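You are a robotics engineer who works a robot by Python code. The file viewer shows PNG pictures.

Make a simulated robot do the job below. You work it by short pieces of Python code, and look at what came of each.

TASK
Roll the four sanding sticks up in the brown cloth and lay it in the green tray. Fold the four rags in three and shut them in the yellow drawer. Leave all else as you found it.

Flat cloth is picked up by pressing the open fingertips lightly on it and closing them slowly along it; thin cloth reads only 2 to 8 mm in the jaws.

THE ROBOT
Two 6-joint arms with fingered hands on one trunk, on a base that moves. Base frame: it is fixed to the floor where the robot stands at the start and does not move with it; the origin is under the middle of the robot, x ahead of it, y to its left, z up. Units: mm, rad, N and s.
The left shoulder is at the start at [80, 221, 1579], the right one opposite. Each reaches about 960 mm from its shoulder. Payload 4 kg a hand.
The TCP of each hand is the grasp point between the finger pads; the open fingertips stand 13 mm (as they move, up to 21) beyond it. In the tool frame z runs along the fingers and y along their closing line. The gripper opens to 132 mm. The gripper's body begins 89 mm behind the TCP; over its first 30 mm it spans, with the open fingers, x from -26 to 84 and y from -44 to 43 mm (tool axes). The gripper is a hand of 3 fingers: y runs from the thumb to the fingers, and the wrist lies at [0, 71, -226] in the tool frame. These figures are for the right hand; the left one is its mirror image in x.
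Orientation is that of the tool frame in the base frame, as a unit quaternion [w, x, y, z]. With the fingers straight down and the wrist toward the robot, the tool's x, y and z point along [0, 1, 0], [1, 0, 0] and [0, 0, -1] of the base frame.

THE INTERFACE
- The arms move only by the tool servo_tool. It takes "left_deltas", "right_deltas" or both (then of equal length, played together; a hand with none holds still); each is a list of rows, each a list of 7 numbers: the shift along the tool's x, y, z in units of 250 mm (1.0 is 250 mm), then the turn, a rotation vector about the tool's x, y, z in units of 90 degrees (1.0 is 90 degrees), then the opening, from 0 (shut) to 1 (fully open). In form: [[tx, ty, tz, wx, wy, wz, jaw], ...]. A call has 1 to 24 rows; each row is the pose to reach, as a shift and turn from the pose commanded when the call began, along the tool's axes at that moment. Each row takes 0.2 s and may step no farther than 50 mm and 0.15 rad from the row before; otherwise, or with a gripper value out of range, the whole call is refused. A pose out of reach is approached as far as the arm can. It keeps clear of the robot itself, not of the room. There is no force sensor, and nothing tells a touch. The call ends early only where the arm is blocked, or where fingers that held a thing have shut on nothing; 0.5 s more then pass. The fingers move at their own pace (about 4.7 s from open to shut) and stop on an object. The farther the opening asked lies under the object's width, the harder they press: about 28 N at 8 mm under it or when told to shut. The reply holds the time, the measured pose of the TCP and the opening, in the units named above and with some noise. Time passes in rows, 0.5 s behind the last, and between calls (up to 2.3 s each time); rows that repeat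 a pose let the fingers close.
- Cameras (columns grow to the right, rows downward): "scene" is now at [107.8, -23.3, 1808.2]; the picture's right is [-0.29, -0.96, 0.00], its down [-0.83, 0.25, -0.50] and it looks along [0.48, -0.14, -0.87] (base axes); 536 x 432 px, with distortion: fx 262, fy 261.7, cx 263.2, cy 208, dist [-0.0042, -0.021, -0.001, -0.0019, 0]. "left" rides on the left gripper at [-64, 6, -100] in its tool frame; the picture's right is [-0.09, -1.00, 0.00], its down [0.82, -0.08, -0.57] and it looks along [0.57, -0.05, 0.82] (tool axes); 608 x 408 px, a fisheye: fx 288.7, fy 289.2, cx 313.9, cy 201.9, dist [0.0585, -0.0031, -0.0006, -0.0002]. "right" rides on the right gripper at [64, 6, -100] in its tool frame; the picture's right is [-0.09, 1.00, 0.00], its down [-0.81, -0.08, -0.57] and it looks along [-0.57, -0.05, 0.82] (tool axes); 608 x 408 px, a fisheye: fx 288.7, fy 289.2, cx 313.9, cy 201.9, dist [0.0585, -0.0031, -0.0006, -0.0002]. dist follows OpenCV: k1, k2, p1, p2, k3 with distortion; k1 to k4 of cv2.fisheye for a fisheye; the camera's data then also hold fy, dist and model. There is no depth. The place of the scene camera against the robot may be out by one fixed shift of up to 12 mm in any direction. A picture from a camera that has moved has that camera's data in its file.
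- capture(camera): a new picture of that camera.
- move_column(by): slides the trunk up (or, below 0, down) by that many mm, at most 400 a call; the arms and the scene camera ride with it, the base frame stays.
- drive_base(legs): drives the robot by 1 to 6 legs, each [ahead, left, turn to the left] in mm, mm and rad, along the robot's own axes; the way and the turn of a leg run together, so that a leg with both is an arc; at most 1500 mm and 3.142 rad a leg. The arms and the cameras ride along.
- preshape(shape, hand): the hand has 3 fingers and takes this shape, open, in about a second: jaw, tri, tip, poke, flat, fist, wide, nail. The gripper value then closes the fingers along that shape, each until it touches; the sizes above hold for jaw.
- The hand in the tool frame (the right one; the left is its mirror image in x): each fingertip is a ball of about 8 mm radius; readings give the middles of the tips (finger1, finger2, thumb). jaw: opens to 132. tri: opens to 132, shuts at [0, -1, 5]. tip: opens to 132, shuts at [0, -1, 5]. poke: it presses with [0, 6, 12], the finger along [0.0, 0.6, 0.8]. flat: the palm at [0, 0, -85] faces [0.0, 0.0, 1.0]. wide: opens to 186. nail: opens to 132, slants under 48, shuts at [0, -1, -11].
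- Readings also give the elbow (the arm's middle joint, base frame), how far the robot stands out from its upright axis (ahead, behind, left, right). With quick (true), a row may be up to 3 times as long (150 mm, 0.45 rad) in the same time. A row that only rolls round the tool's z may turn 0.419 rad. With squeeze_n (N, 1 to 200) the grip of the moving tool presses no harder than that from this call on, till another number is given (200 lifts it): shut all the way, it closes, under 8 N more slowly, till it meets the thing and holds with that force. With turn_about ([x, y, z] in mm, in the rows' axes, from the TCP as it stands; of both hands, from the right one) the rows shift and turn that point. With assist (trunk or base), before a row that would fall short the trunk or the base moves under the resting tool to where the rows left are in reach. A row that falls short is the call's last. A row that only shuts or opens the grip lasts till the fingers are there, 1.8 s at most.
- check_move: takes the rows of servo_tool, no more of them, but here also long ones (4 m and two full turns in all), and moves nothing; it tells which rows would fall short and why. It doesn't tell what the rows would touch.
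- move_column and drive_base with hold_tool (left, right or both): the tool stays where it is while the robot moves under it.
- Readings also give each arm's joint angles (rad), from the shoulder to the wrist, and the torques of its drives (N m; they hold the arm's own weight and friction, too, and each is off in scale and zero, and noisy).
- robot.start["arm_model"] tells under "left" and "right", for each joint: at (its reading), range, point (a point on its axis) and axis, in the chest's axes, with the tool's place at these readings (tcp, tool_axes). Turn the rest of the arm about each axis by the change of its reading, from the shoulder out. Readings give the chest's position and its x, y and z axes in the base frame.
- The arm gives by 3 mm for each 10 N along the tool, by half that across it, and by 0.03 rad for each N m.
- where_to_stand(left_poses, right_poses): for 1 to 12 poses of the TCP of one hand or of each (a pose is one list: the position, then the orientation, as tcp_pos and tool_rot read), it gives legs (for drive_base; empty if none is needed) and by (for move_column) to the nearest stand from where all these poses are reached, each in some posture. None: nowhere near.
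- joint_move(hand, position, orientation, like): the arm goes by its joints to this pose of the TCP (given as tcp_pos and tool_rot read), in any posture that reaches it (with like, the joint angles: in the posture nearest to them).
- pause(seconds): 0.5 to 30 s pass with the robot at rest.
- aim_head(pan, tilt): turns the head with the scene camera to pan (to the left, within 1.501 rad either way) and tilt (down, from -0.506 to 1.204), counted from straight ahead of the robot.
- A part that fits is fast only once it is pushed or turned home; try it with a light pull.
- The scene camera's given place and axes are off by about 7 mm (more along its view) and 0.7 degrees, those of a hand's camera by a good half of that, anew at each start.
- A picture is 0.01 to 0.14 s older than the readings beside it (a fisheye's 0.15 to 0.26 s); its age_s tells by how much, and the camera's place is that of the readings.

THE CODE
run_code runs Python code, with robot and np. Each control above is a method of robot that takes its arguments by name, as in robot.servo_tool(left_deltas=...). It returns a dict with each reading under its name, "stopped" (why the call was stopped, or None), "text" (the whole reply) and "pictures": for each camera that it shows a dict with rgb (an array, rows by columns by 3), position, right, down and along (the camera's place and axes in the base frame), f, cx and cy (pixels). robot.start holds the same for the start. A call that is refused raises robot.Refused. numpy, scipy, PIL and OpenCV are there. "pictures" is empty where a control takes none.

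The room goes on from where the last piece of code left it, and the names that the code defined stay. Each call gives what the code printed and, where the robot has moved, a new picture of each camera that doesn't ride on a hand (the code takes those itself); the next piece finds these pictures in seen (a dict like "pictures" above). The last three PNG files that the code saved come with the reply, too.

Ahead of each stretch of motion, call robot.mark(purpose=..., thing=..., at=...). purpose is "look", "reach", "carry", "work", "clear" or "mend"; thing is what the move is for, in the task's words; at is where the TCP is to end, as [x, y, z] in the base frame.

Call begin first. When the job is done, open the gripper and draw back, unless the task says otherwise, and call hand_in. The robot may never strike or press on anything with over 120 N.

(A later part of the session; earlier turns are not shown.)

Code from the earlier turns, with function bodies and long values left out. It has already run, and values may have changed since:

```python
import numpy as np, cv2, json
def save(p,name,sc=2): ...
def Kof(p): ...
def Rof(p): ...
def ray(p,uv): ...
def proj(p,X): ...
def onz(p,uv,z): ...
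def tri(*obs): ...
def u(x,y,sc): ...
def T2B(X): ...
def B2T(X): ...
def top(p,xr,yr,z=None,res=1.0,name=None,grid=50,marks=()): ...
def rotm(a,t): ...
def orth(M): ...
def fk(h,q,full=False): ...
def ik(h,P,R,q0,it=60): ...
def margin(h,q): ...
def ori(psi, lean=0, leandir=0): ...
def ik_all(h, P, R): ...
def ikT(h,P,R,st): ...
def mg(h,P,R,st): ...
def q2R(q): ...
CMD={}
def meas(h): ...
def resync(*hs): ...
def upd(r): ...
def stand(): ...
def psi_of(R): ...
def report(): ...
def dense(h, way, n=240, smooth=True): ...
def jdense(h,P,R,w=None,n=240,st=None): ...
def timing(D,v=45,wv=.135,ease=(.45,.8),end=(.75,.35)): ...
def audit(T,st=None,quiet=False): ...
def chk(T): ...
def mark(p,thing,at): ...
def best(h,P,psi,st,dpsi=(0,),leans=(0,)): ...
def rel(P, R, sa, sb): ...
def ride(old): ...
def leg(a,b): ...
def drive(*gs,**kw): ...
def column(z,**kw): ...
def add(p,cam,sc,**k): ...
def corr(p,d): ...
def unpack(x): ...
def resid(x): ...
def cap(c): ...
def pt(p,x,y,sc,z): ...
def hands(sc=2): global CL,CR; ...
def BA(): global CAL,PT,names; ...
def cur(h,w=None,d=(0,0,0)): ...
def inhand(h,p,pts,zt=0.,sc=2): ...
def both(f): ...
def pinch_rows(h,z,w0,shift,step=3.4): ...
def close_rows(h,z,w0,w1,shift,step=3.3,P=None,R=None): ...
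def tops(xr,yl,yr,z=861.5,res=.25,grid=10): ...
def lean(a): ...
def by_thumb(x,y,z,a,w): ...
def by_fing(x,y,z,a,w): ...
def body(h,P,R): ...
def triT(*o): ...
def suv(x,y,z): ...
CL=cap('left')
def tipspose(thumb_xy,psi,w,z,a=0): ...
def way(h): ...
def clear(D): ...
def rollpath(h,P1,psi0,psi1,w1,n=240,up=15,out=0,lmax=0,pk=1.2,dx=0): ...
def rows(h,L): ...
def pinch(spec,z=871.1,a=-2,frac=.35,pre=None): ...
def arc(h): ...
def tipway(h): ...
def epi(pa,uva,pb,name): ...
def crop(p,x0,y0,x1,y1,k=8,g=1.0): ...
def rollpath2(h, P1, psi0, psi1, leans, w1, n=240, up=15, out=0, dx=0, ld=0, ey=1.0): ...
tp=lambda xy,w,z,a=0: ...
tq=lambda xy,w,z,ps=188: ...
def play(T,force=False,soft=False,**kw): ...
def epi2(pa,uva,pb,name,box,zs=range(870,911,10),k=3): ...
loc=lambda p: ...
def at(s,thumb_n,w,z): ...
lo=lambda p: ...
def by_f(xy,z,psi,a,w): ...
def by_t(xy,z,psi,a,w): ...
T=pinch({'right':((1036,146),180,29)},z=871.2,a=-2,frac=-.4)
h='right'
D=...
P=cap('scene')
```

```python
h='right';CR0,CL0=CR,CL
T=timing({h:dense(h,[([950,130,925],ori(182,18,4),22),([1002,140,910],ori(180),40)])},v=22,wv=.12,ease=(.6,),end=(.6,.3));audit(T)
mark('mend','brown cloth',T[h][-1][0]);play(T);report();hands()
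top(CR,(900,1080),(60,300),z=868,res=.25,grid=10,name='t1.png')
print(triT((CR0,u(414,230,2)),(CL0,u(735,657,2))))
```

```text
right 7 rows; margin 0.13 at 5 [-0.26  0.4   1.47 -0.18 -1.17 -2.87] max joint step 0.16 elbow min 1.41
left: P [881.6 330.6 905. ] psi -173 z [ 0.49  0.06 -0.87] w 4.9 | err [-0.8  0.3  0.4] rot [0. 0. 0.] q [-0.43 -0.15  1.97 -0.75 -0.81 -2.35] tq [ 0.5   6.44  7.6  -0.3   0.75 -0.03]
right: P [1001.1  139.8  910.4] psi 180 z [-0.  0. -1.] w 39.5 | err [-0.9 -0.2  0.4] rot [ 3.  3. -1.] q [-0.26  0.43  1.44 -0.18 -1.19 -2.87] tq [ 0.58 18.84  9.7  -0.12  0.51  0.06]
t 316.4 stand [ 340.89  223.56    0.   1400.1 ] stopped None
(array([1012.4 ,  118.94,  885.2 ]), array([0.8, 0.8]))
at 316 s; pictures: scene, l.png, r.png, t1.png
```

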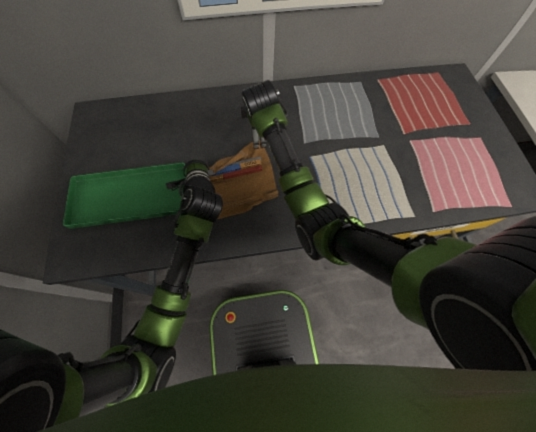

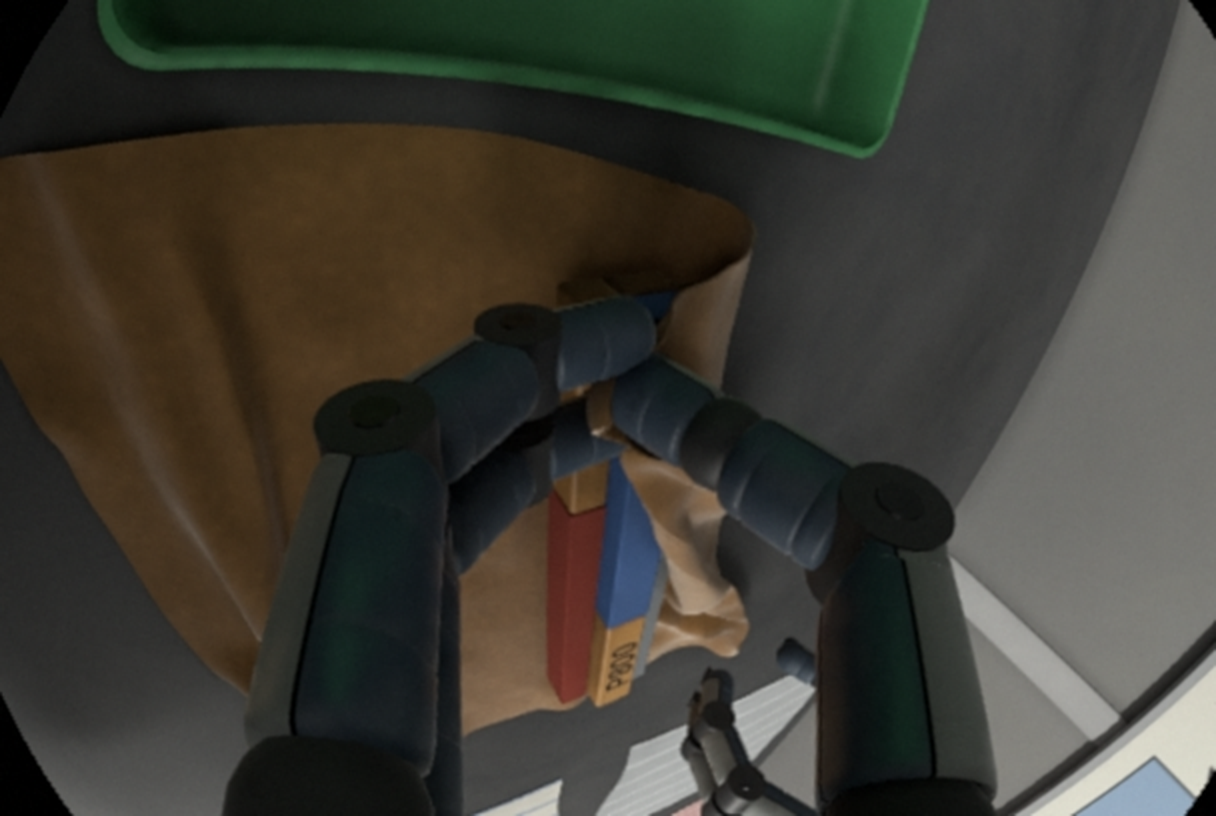

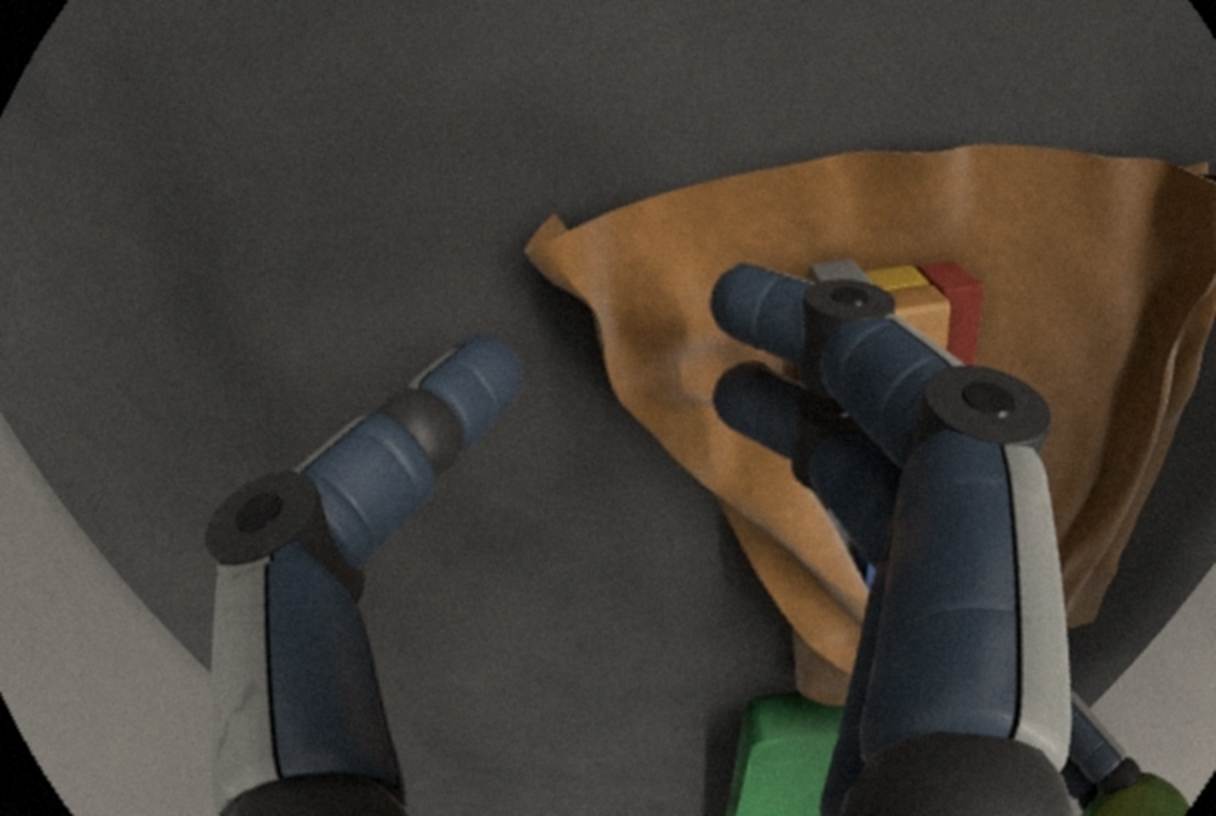

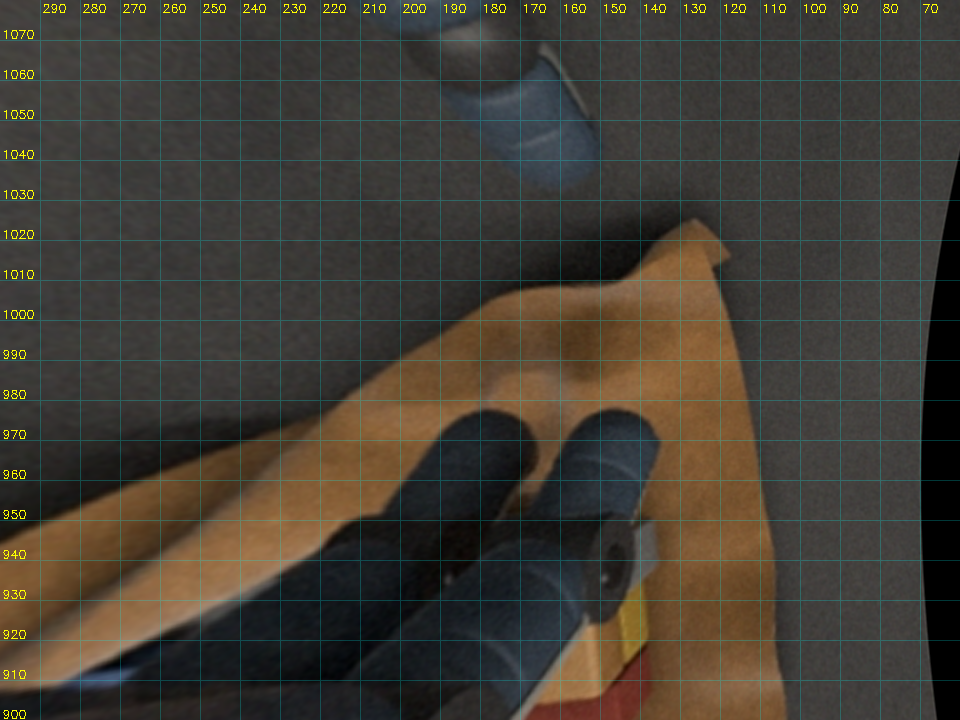

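```python
R1=ori(182);G=np.array([1003.,141,874.6])
L=[(G+[0,0,z],R1,w) for z,w in((28,39),(14,38),(4,37),(0,35))]+[(G+[0,0,-min(i*.3,2)],R1,35*(1-(i+1)/9)) for i in range(9)];L+=[L[-1]]*2
mark('mend','brown cloth',G);play({h:L},soft=True,squeeze_n=25);report();hands()
```

```text
left: P [881.6 330.7 904.9] psi -173 z [ 0.49  0.06 -0.87] w 4.9 | err [-0.7  0.4  0.3] rot [0. 0. 0.] q [-0.43 -0.15  1.97 -0.75 -0.81 -2.35] tq [ 0.15  6.86  7.8  -0.36  0.68 -0.02]
right: P [1002.5  141.1  873.3] psi -178 z [-0.  0. -1.] w 7.8 | err [-0.5  0.1  0.7] rot [ 3.  3. -4.] q [-0.26  0.42  1.34 -0.16 -1.08 -2.89] tq [ 0.26 18.14  8.75 -0.11  0.38  0.  ]
t 320.5 stand [ 340.5   223.63    0.   1400.1 ] stopped None
at 321 s; pictures: scene, l.png, r.png
```

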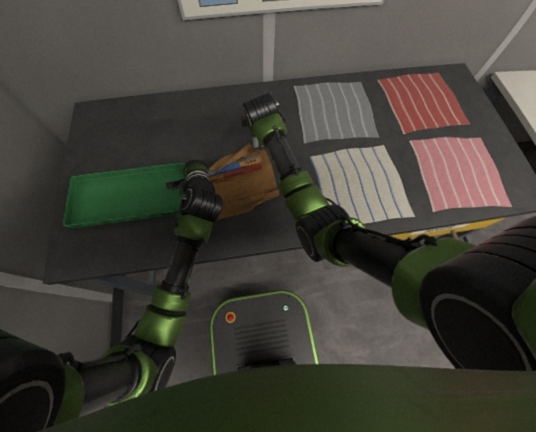

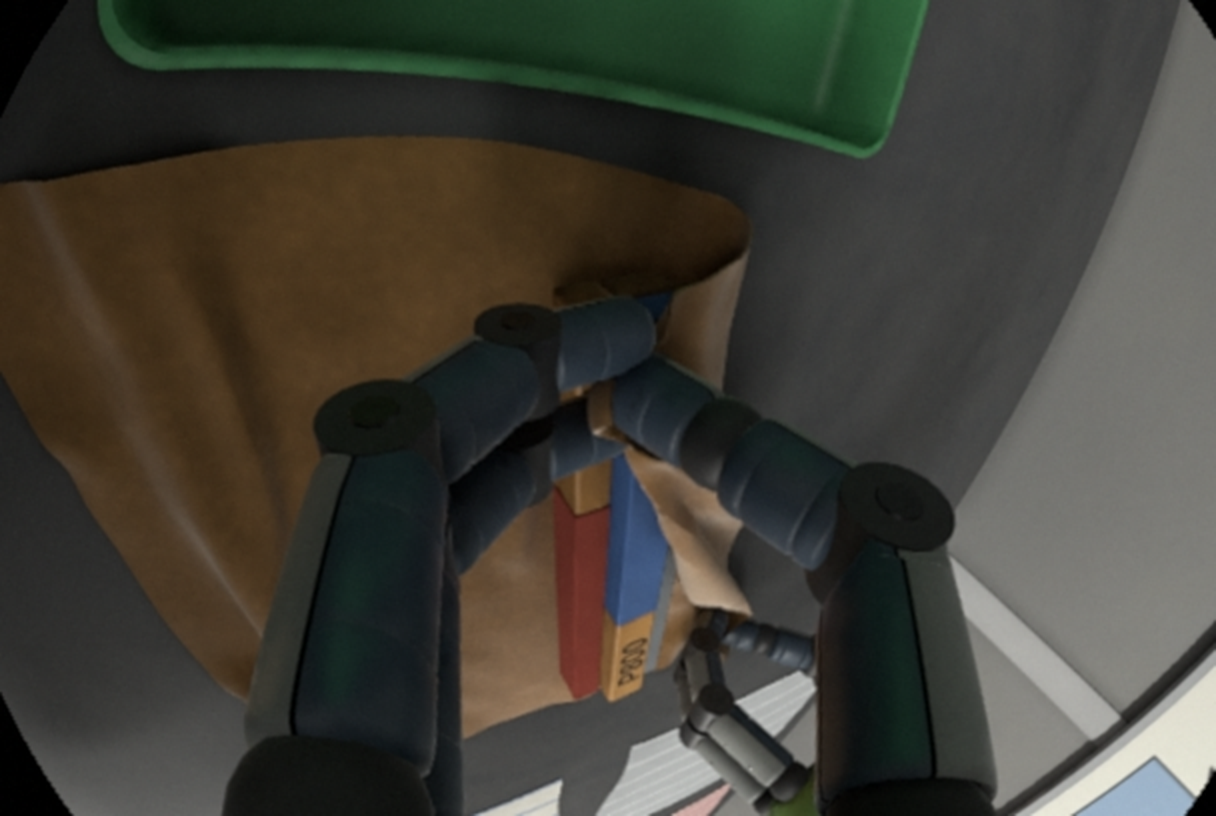

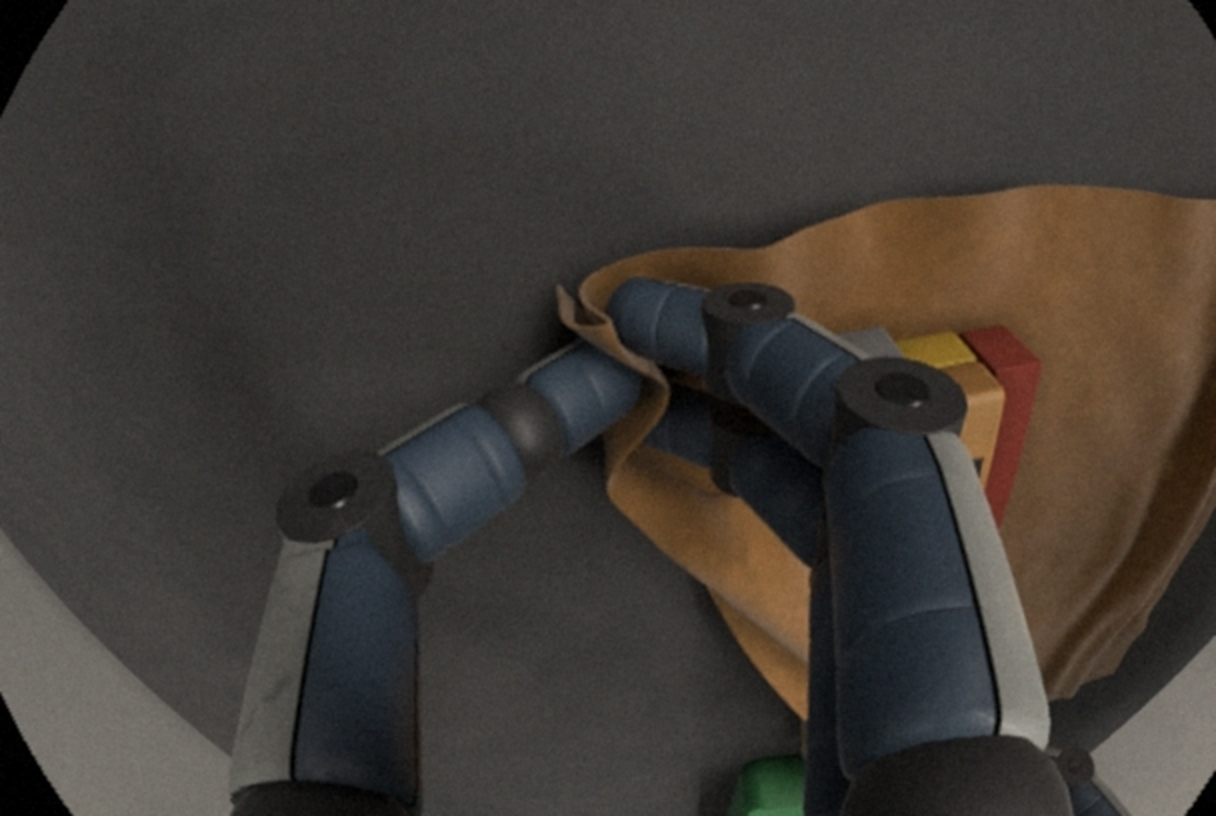

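```python
D={'right':dense('right',[([998,140,896],ori(182,3,3),0,1),([978,137,916],ori(182,10,3),0,2),([952,133,923],ori(183,20,4),0,3),([930,130,916],ori(184,30,5),0,4),([917,128,905],ori(185,38,6),0,5)])}
T=timing(D,v=15,ease=(.4,.7),end=(.6,.3));audit(T);mark('work','brown cloth',T['right'][-1][0]);play(T);report();hands()
P=cap('scene');top(P,(720,1080),(50,450),z=880,res=0.5,name='t.png',grid=50)
```

```text
right 11 rows; margin 0.11 at 1 [-0.26  0.4   1.39 -0.17 -1.09 -2.89] max joint step 0.16 elbow min 1.35
left: P [881.8 330.5 904.9] psi -173 z [ 0.49  0.06 -0.87] w 4.9 | err [-0.6  0.1  0.3] rot [0. 0. 0.] q [-0.43 -0.15  1.96 -0.75 -0.81 -2.35] tq [ 0.18  6.7   7.9  -0.36  0.66  0.01]
right: P [917.2 128.3 905.8] psi -175 z [ 0.61  0.07 -0.79] w 7.8 | err [0.2 0.3 0.8] rot [-1.  2.  3.] q [-0.34 -0.16  1.89 -0.58 -0.44 -2.55] tq [ 0.81  7.52 10.43 -0.44  0.69 -0.03]
t 323.2 stand [ 339.72  223.28    0.   1400.1 ] stopped None
at 326 s; pictures: scene, l.png, r.png, t.png
```

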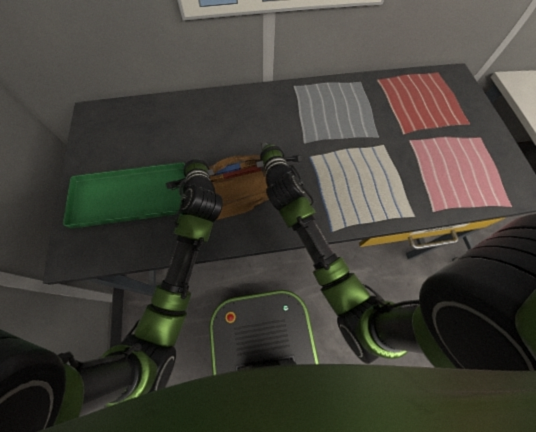

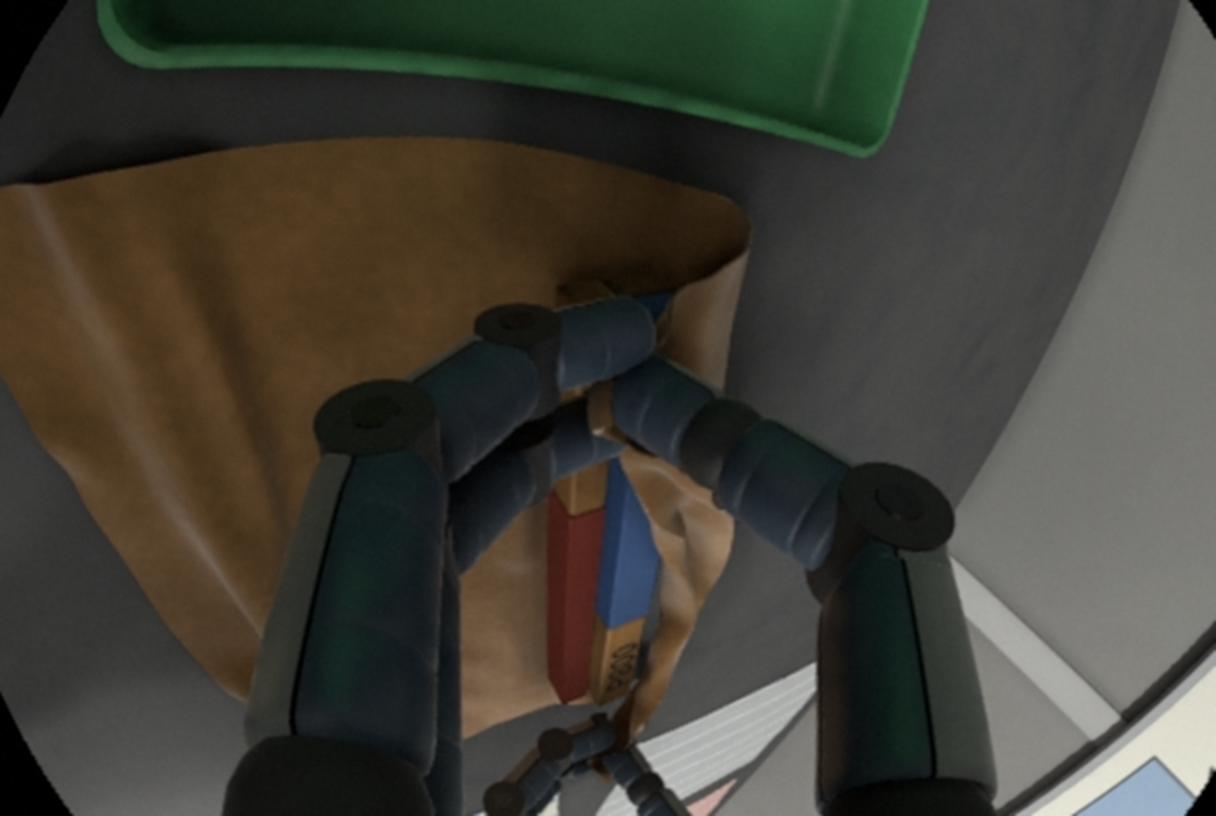

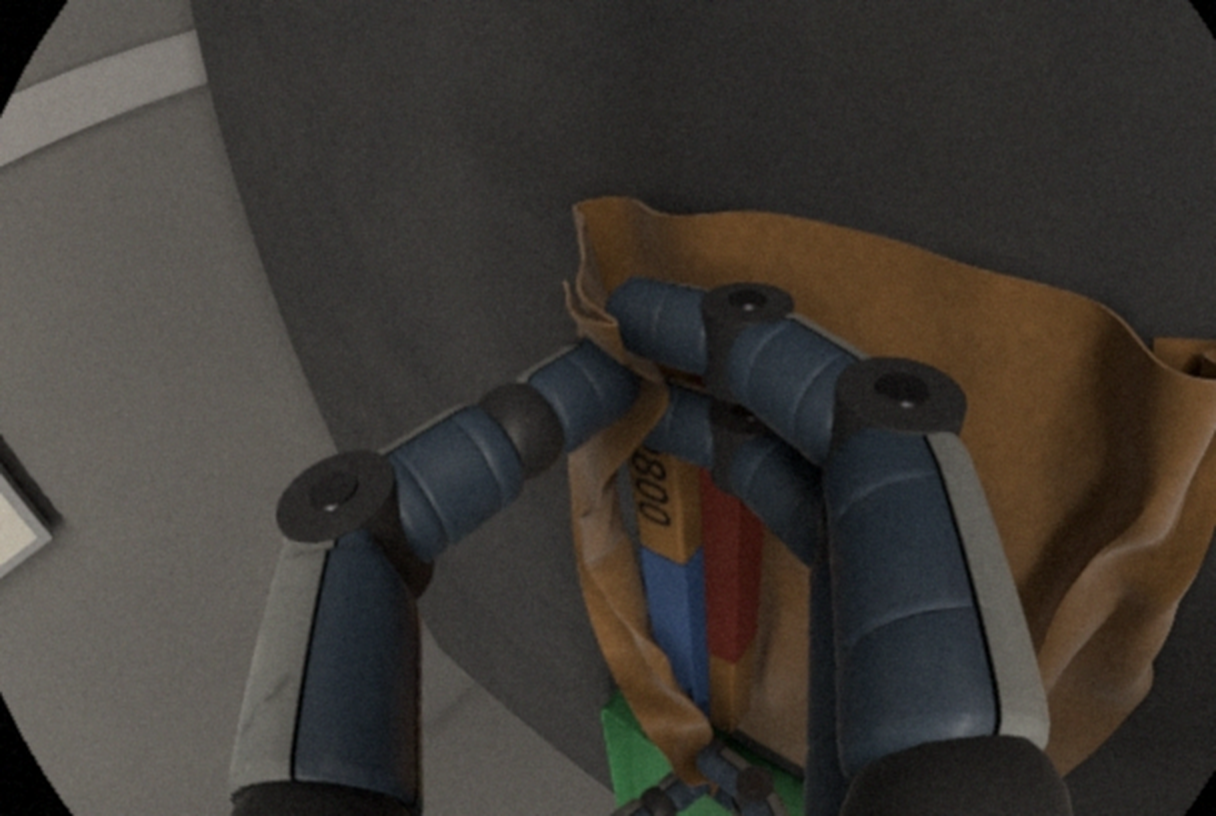

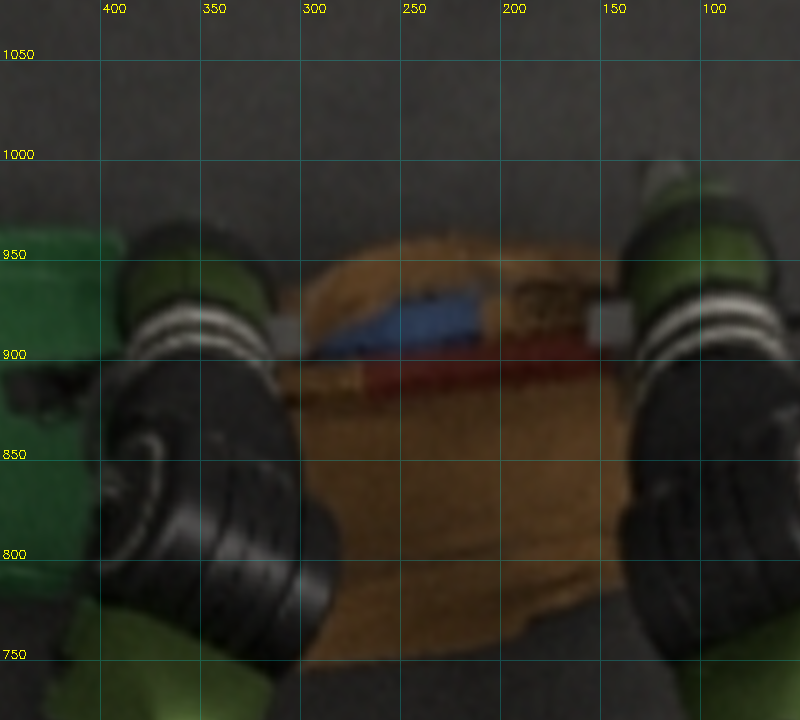

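```python
D={'left':dense('left',[([892,338,920],None,0,1),([886,344,918],ori(187,36,7),0,2),([876,343,905],ori(187,40,7),0,3)]),
   'right':dense('right',[([925,121,917],None,0,1),([918,114,915],None,0,2),([906,113,903],ori(185,42,6),0,3)])}
T=timing(D,v=9,ease=(.6,),end=(.6,));audit(T);mark('work','brown cloth',T['right'][-1][0]);play(T);report();hands()
P=cap('scene');top(P,(720,1080),(50,450),z=880,res=0.5,name='t.png',grid=50)
```

```text
left 7 rows; margin 0.58 at 2 [-0.4  -0.12  1.97 -0.69 -0.82 -2.43] max joint step 0.13 elbow min 1.94
right 7 rows; margin 0.34 at 3 [-0.29 -0.15  1.91 -0.46 -0.44 -2.66] max joint step 0.11 elbow min 1.88
left: P [876.  343.  905.2] psi -173 z [ 0.64  0.08 -0.77] w 4.9 | err [ 0.  -0.   0.2] rot [ 2.  1. -5.] q [-0.45 -0.25  1.95 -1.09 -0.64 -2.04] tq [ 0.48  4.4   7.84 -0.49  0.5   0.03]
right: P [905.5 113.3 902.6] psi -175 z [ 0.67  0.07 -0.74] w 7.5 | err [-0.5  0.3 -0.4] rot [-1.  1. -1.] q [-0.31 -0.22  1.9  -0.73 -0.33 -2.4 ] tq [ 0.72  6.89 10.14 -0.38  0.61 -0.06]
t 328.0 stand [ 339.44  223.44    0.   1400.1 ] stopped None
at 331 s; pictures: scene, l.png, r.png, t.png
```

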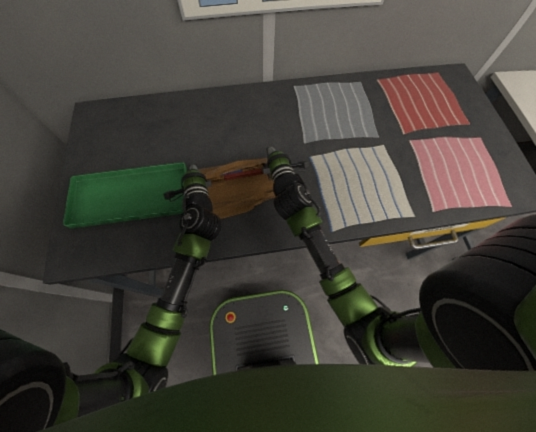

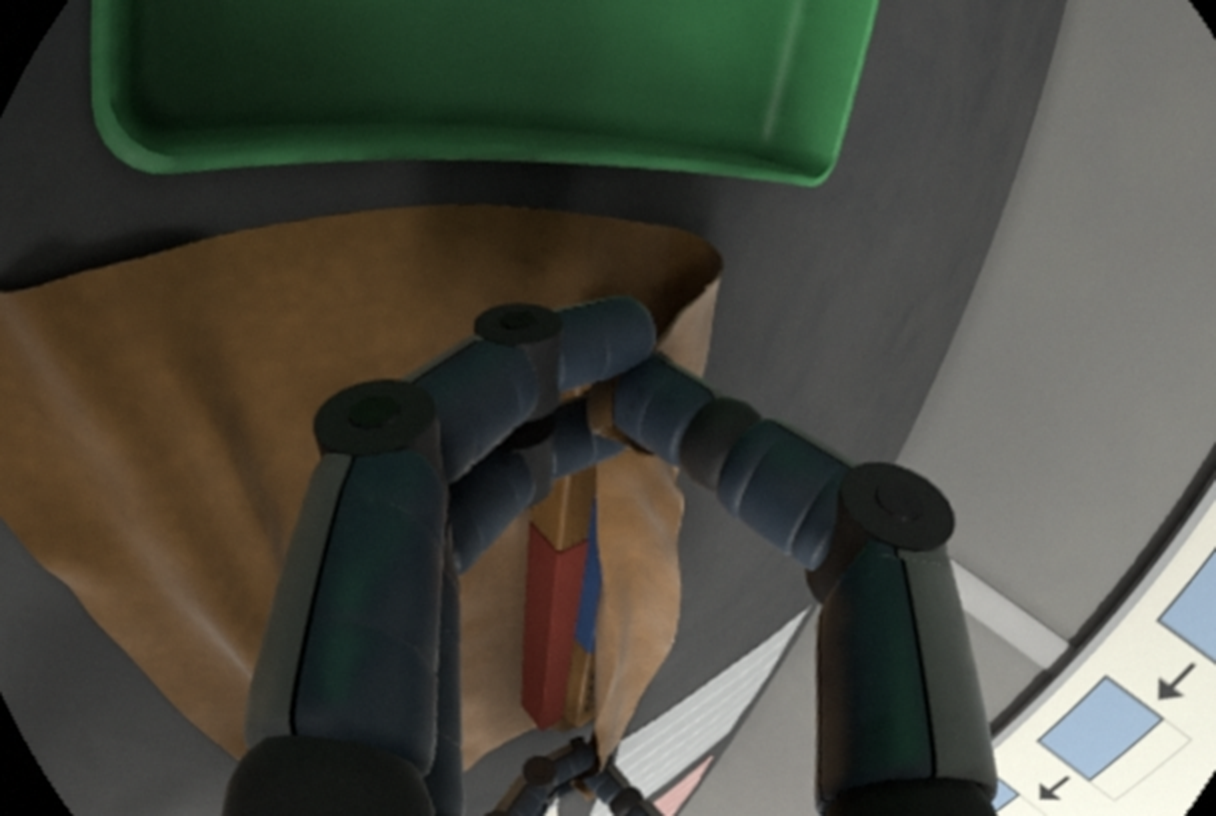

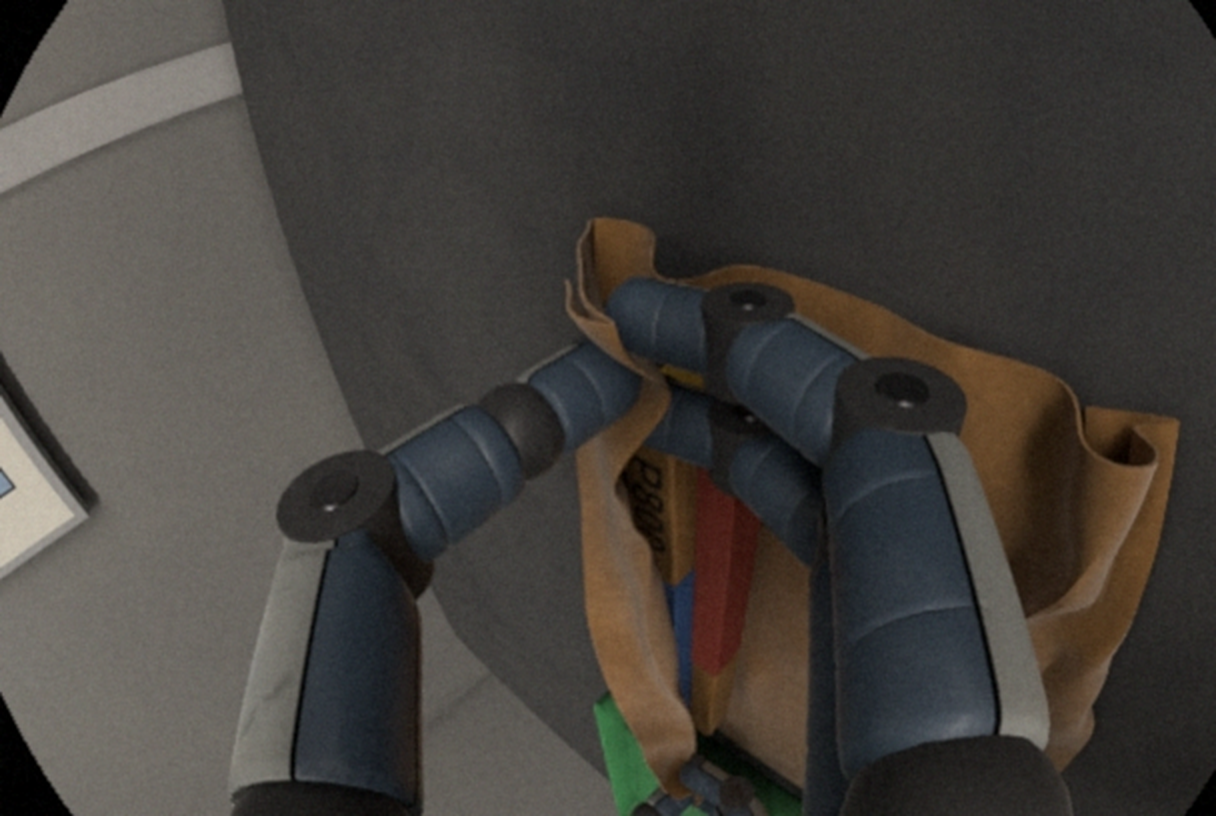

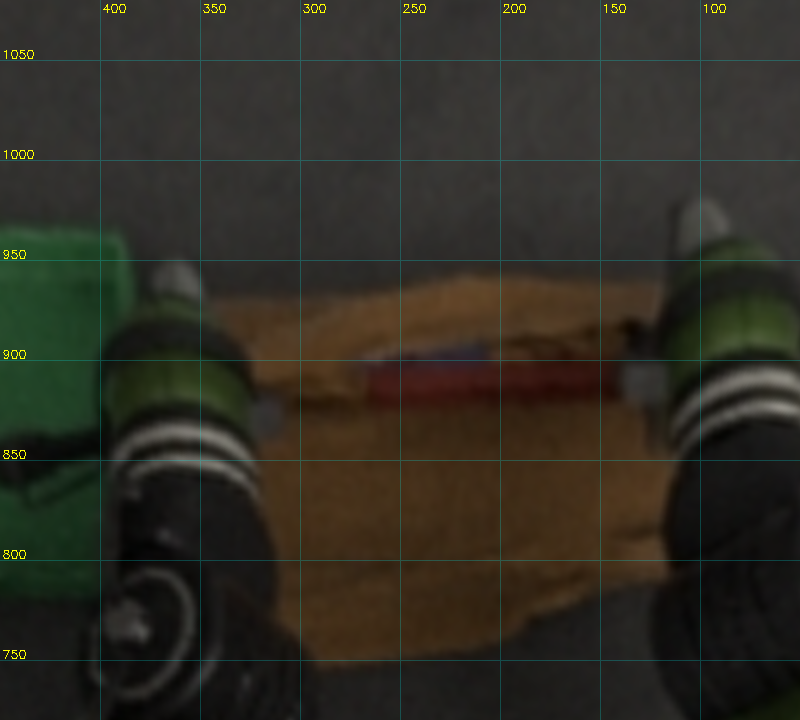

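```python
h='right';P0,R0,_=CMD[h];CR0,CL0=CR,CL
L=[(P0,R0,18),(P0-R0[:,2]*5,R0,25),(P0-R0[:,2]*18+[0,0,3],R0,31)]
sv=CMD[h];CMD[h]=list(L[-1])
L+=timing({h:dense(h,[([895,135,942],ori(185,30,5),44),([915,180,936],ori(185,12,5),56)])},v=22,wv=.12,ease=(.7,),end=(.6,.3))[h];CMD[h]=sv
audit({h:L});mark('reach','brown cloth',L[-1][0]);play({h:L},soft=True);report();hands()
top(CR,(820,1000),(80,360),z=895,res=.25,grid=10,name='t1.png')
```

```text
right 9 rows; margin 0.18 at 8 [-0.41  0.14  1.85 -0.28 -1.13 -2.82] max joint step 0.21 elbow min 1.85
left: P [875.7 343.3 905.2] psi -173 z [ 0.64  0.08 -0.77] w 4.9 | err [-0.3  0.3  0.2] rot [ 2.  1. -5.] q [-0.45 -0.25  1.95 -1.09 -0.64 -2.04] tq [ 0.3   5.08  7.84 -0.4   0.51 -0.01]
right: P [914.9 180.  936.1] psi -175 z [ 0.21  0.02 -0.98] w 55.1 | err [-0.1 -0.   0.1] rot [-1.  0. -2.] q [-0.41  0.14  1.87 -0.29 -1.14 -2.81] tq [ 0.77 13.23  9.26 -0.18  0.57 -0.06]
t 334.6 stand [ 340.01  223.73    0.   1400.1 ] stopped None
at 336 s; pictures: scene, l.png, r.png, t1.png
```

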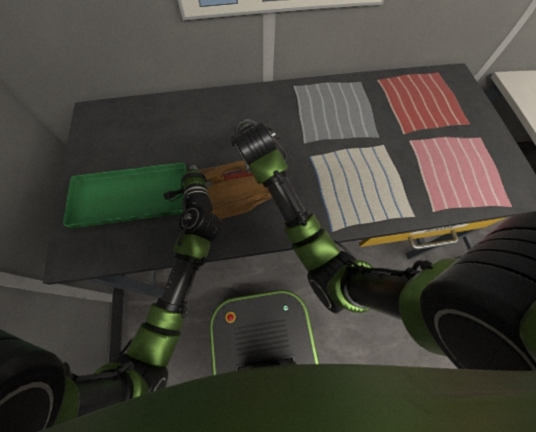

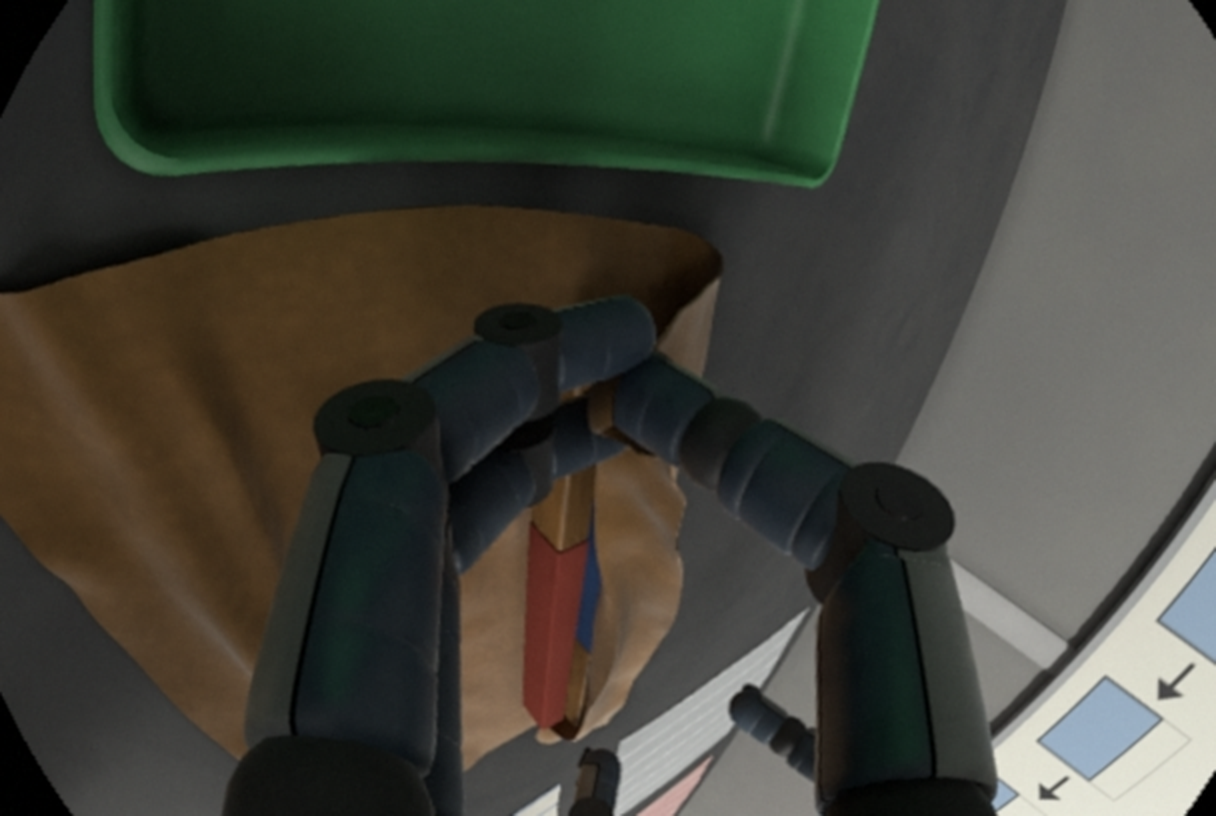

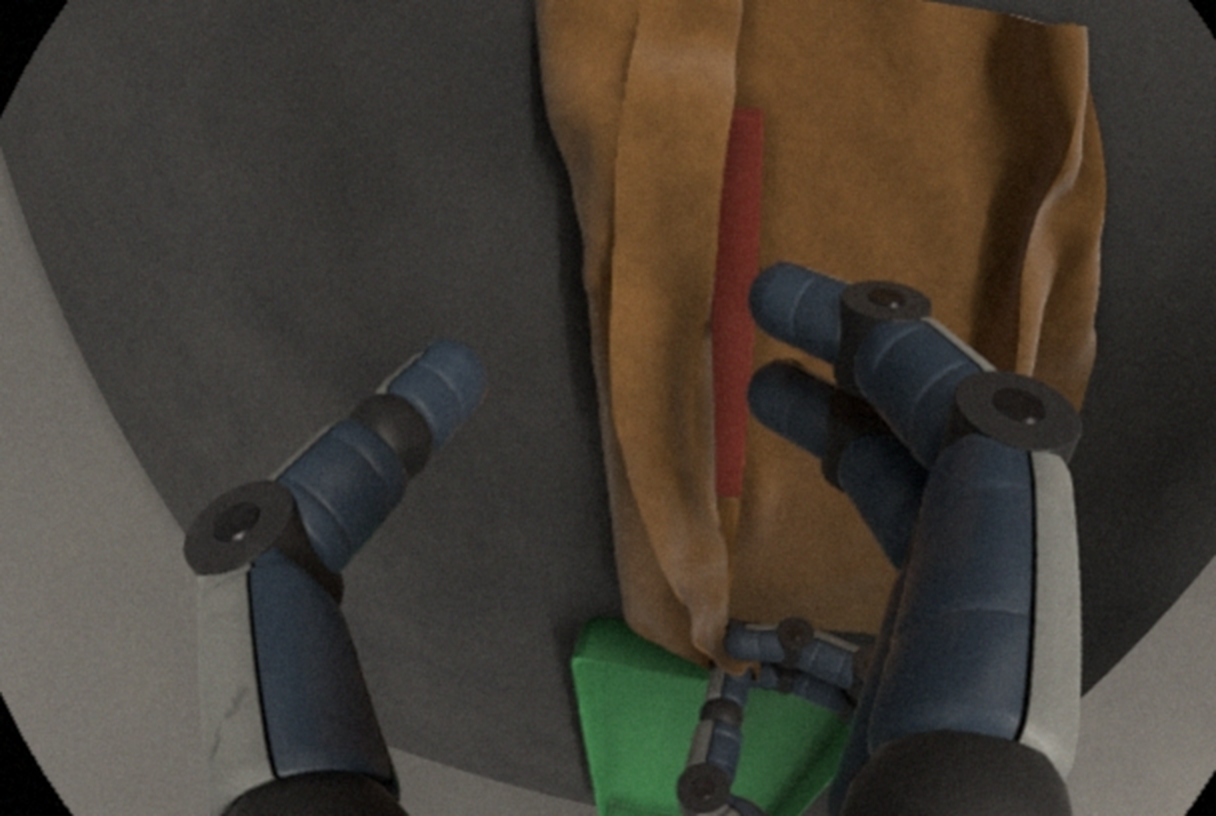

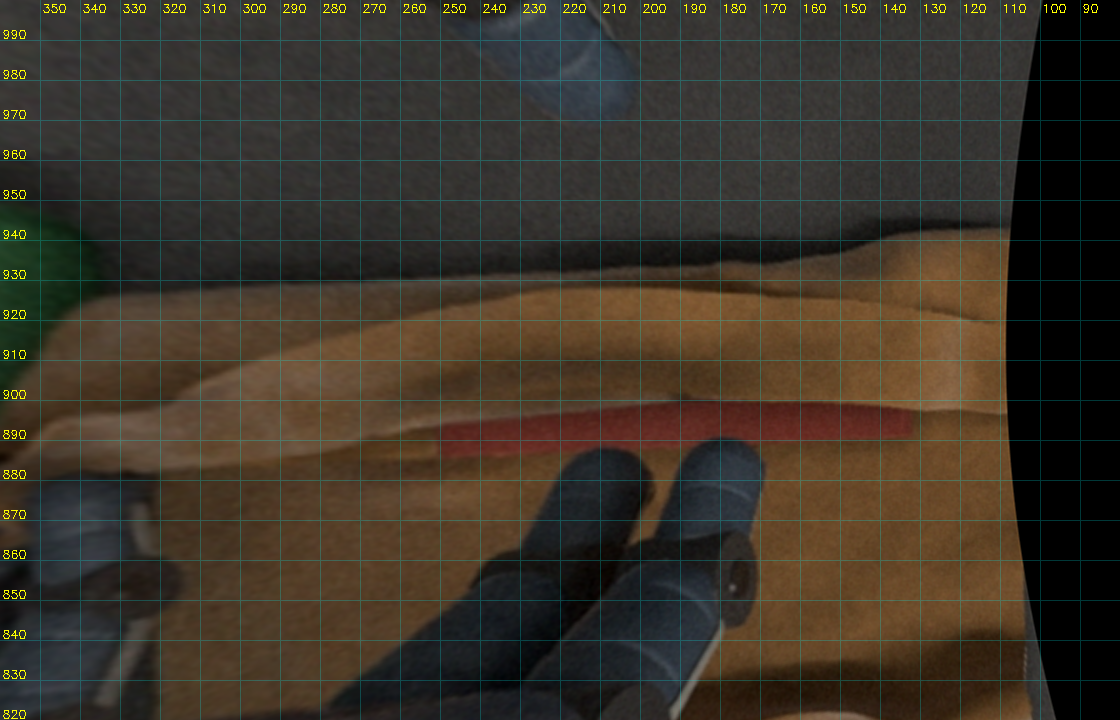

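```python
pts=[(617,170),(610,290),(614,410),(645,530)]
epi2(CR,pts,CL,'e.png',(500,460,760,760),zs=range(880,916,5),k=4)
for p in pts: print(p,[np.round(pt(CR,*p,2,z)[:2]).tolist() for z in(885,895,905)])
print('red near top',pt(CR,762,111,2,879.5),pt(CR,755,260,2,879.5),pt(CR,741,496,2,879.5),'bottom',pt(CL,525,700,2,862),pt(CL,529,522,2,862))
```

```text
(617, 170) [[927.0, 151.0], [925.0, 148.0], [922.0, 146.0]]
(610, 290) [[930.0, 186.0], [927.0, 181.0], [925.0, 176.0]]
(614, 410) [[930.0, 228.0], [927.0, 221.0], [925.0, 213.0]]
(645, 530) [[919.0, 285.0], [917.0, 273.0], [915.0, 262.0]]
red near top [891.03 134.61 879.5 ] [889.7 175.2 879.5] [884.64 265.08 879.5 ] bottom [890.05 137.88 862.  ] [883.26 264.09 862.  ]
at 336 s; pictures: e.png
```

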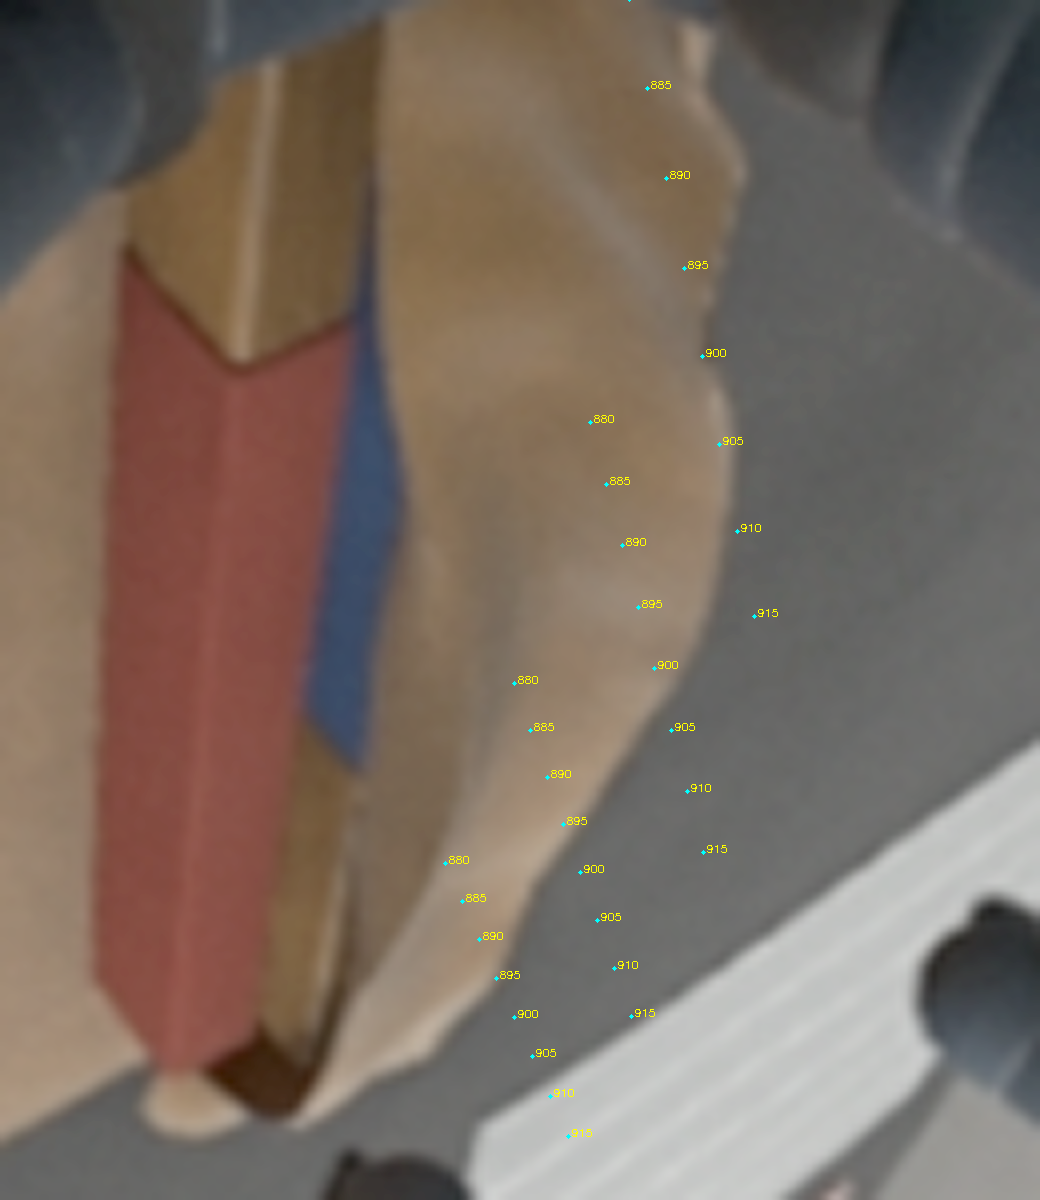

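```python
def ft(y,psi,f,t,x0=None):
    # fingers' and thumb's ball centres as (x,z) in the plane through (x0,y) along the closing line
    n=-np.array([np.cos(np.radians(psi)),np.sin(np.radians(psi))]);x0=f[0] if x0 is None else x0
    d=np.array(t,float)-f;sp=np.hypot(*d);a=np.degrees(np.arctan2(d[1],d[0])-np.arctan2(1,sp));w=max(sp-17,0)
    R=ori(psi,a,psi+180) if a>=0 else ori(psi,-a,psi)
    c=(np.array(f,float)+t)/2;M=np.r_[np.array([x0,y])+n*(c[0]-x0),c[1]]
    return M-R@np.array([0,0,4.5]),R,w
K=[((884,915),(946,917)),((887,902),(944,899)),((888,897),(942,891.5)),((889,897),(937,892)),((890,897),(932,894)),((891,897),(927,896.5)),((891,897),(922,899)),((891,898),(917,900)),((891,898),(912,900)),((891,898),(908,900))]
L=[ft(196,183,f,t,900) for f,t in K];L+=[L[-1]]*2
print([(np.round(p[0]).tolist(),round(p[2])) for p in L]);audit({h:L})
sv=CMD[h];L=timing({h:dense(h,[L[0]])},v=25,wv=.12,ease=(.7,),end=(1,))[h]+L[1:]
mark('reach','brown cloth',L[-1][0]);play({h:L},soft=True,squeeze_n=25);report();hands()
```

```text
[([915.0, 197.0, 920.0], 45), ([916.0, 197.0, 905.0], 40), ([916.0, 197.0, 899.0], 37), ([914.0, 197.0, 899.0], 31), ([911.0, 197.0, 900.0], 25), ([909.0, 196.0, 901.0], 19), ([906.0, 196.0, 902.0], 14), ([904.0, 196.0, 903.0], 9), ([901.0, 196.0, 903.0], 4), ([899.0, 196.0, 903.0], 0), ([899.0, 196.0, 903.0], 0), ([899.0, 196.0, 903.0], 0)]
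right 12 rows; margin 0.19 at 3 [-0.4   0.33  1.57 -0.19 -1.35 -2.81] max joint step 0.09 elbow min 1.56
left: P [875.7 343.3 905.2] psi -173 z [ 0.64  0.08 -0.77] w 4.9 | err [-0.3  0.3  0.2] rot [ 2.  1. -5.] q [-0.45 -0.25  1.95 -1.09 -0.64 -2.04] tq [ 0.23  4.83  7.64 -0.41  0.46 -0.03]
right: P [899.5 195.3 903.1] psi -177 z [ 0.05 -0.   -1.  ] w 9.4 | err [ 0.3 -0.7 -0.4] rot [-4.  5. -2.] q [-0.45  0.19  1.75 -0.28 -1.24 -2.75] tq [ 0.19 13.71 10.04 -0.27  0.4  -0.03]
t 338.7 stand [ 340.23  223.79    0.   1400.1 ] stopped None
at 340 s; pictures: scene, l.png, r.png
```

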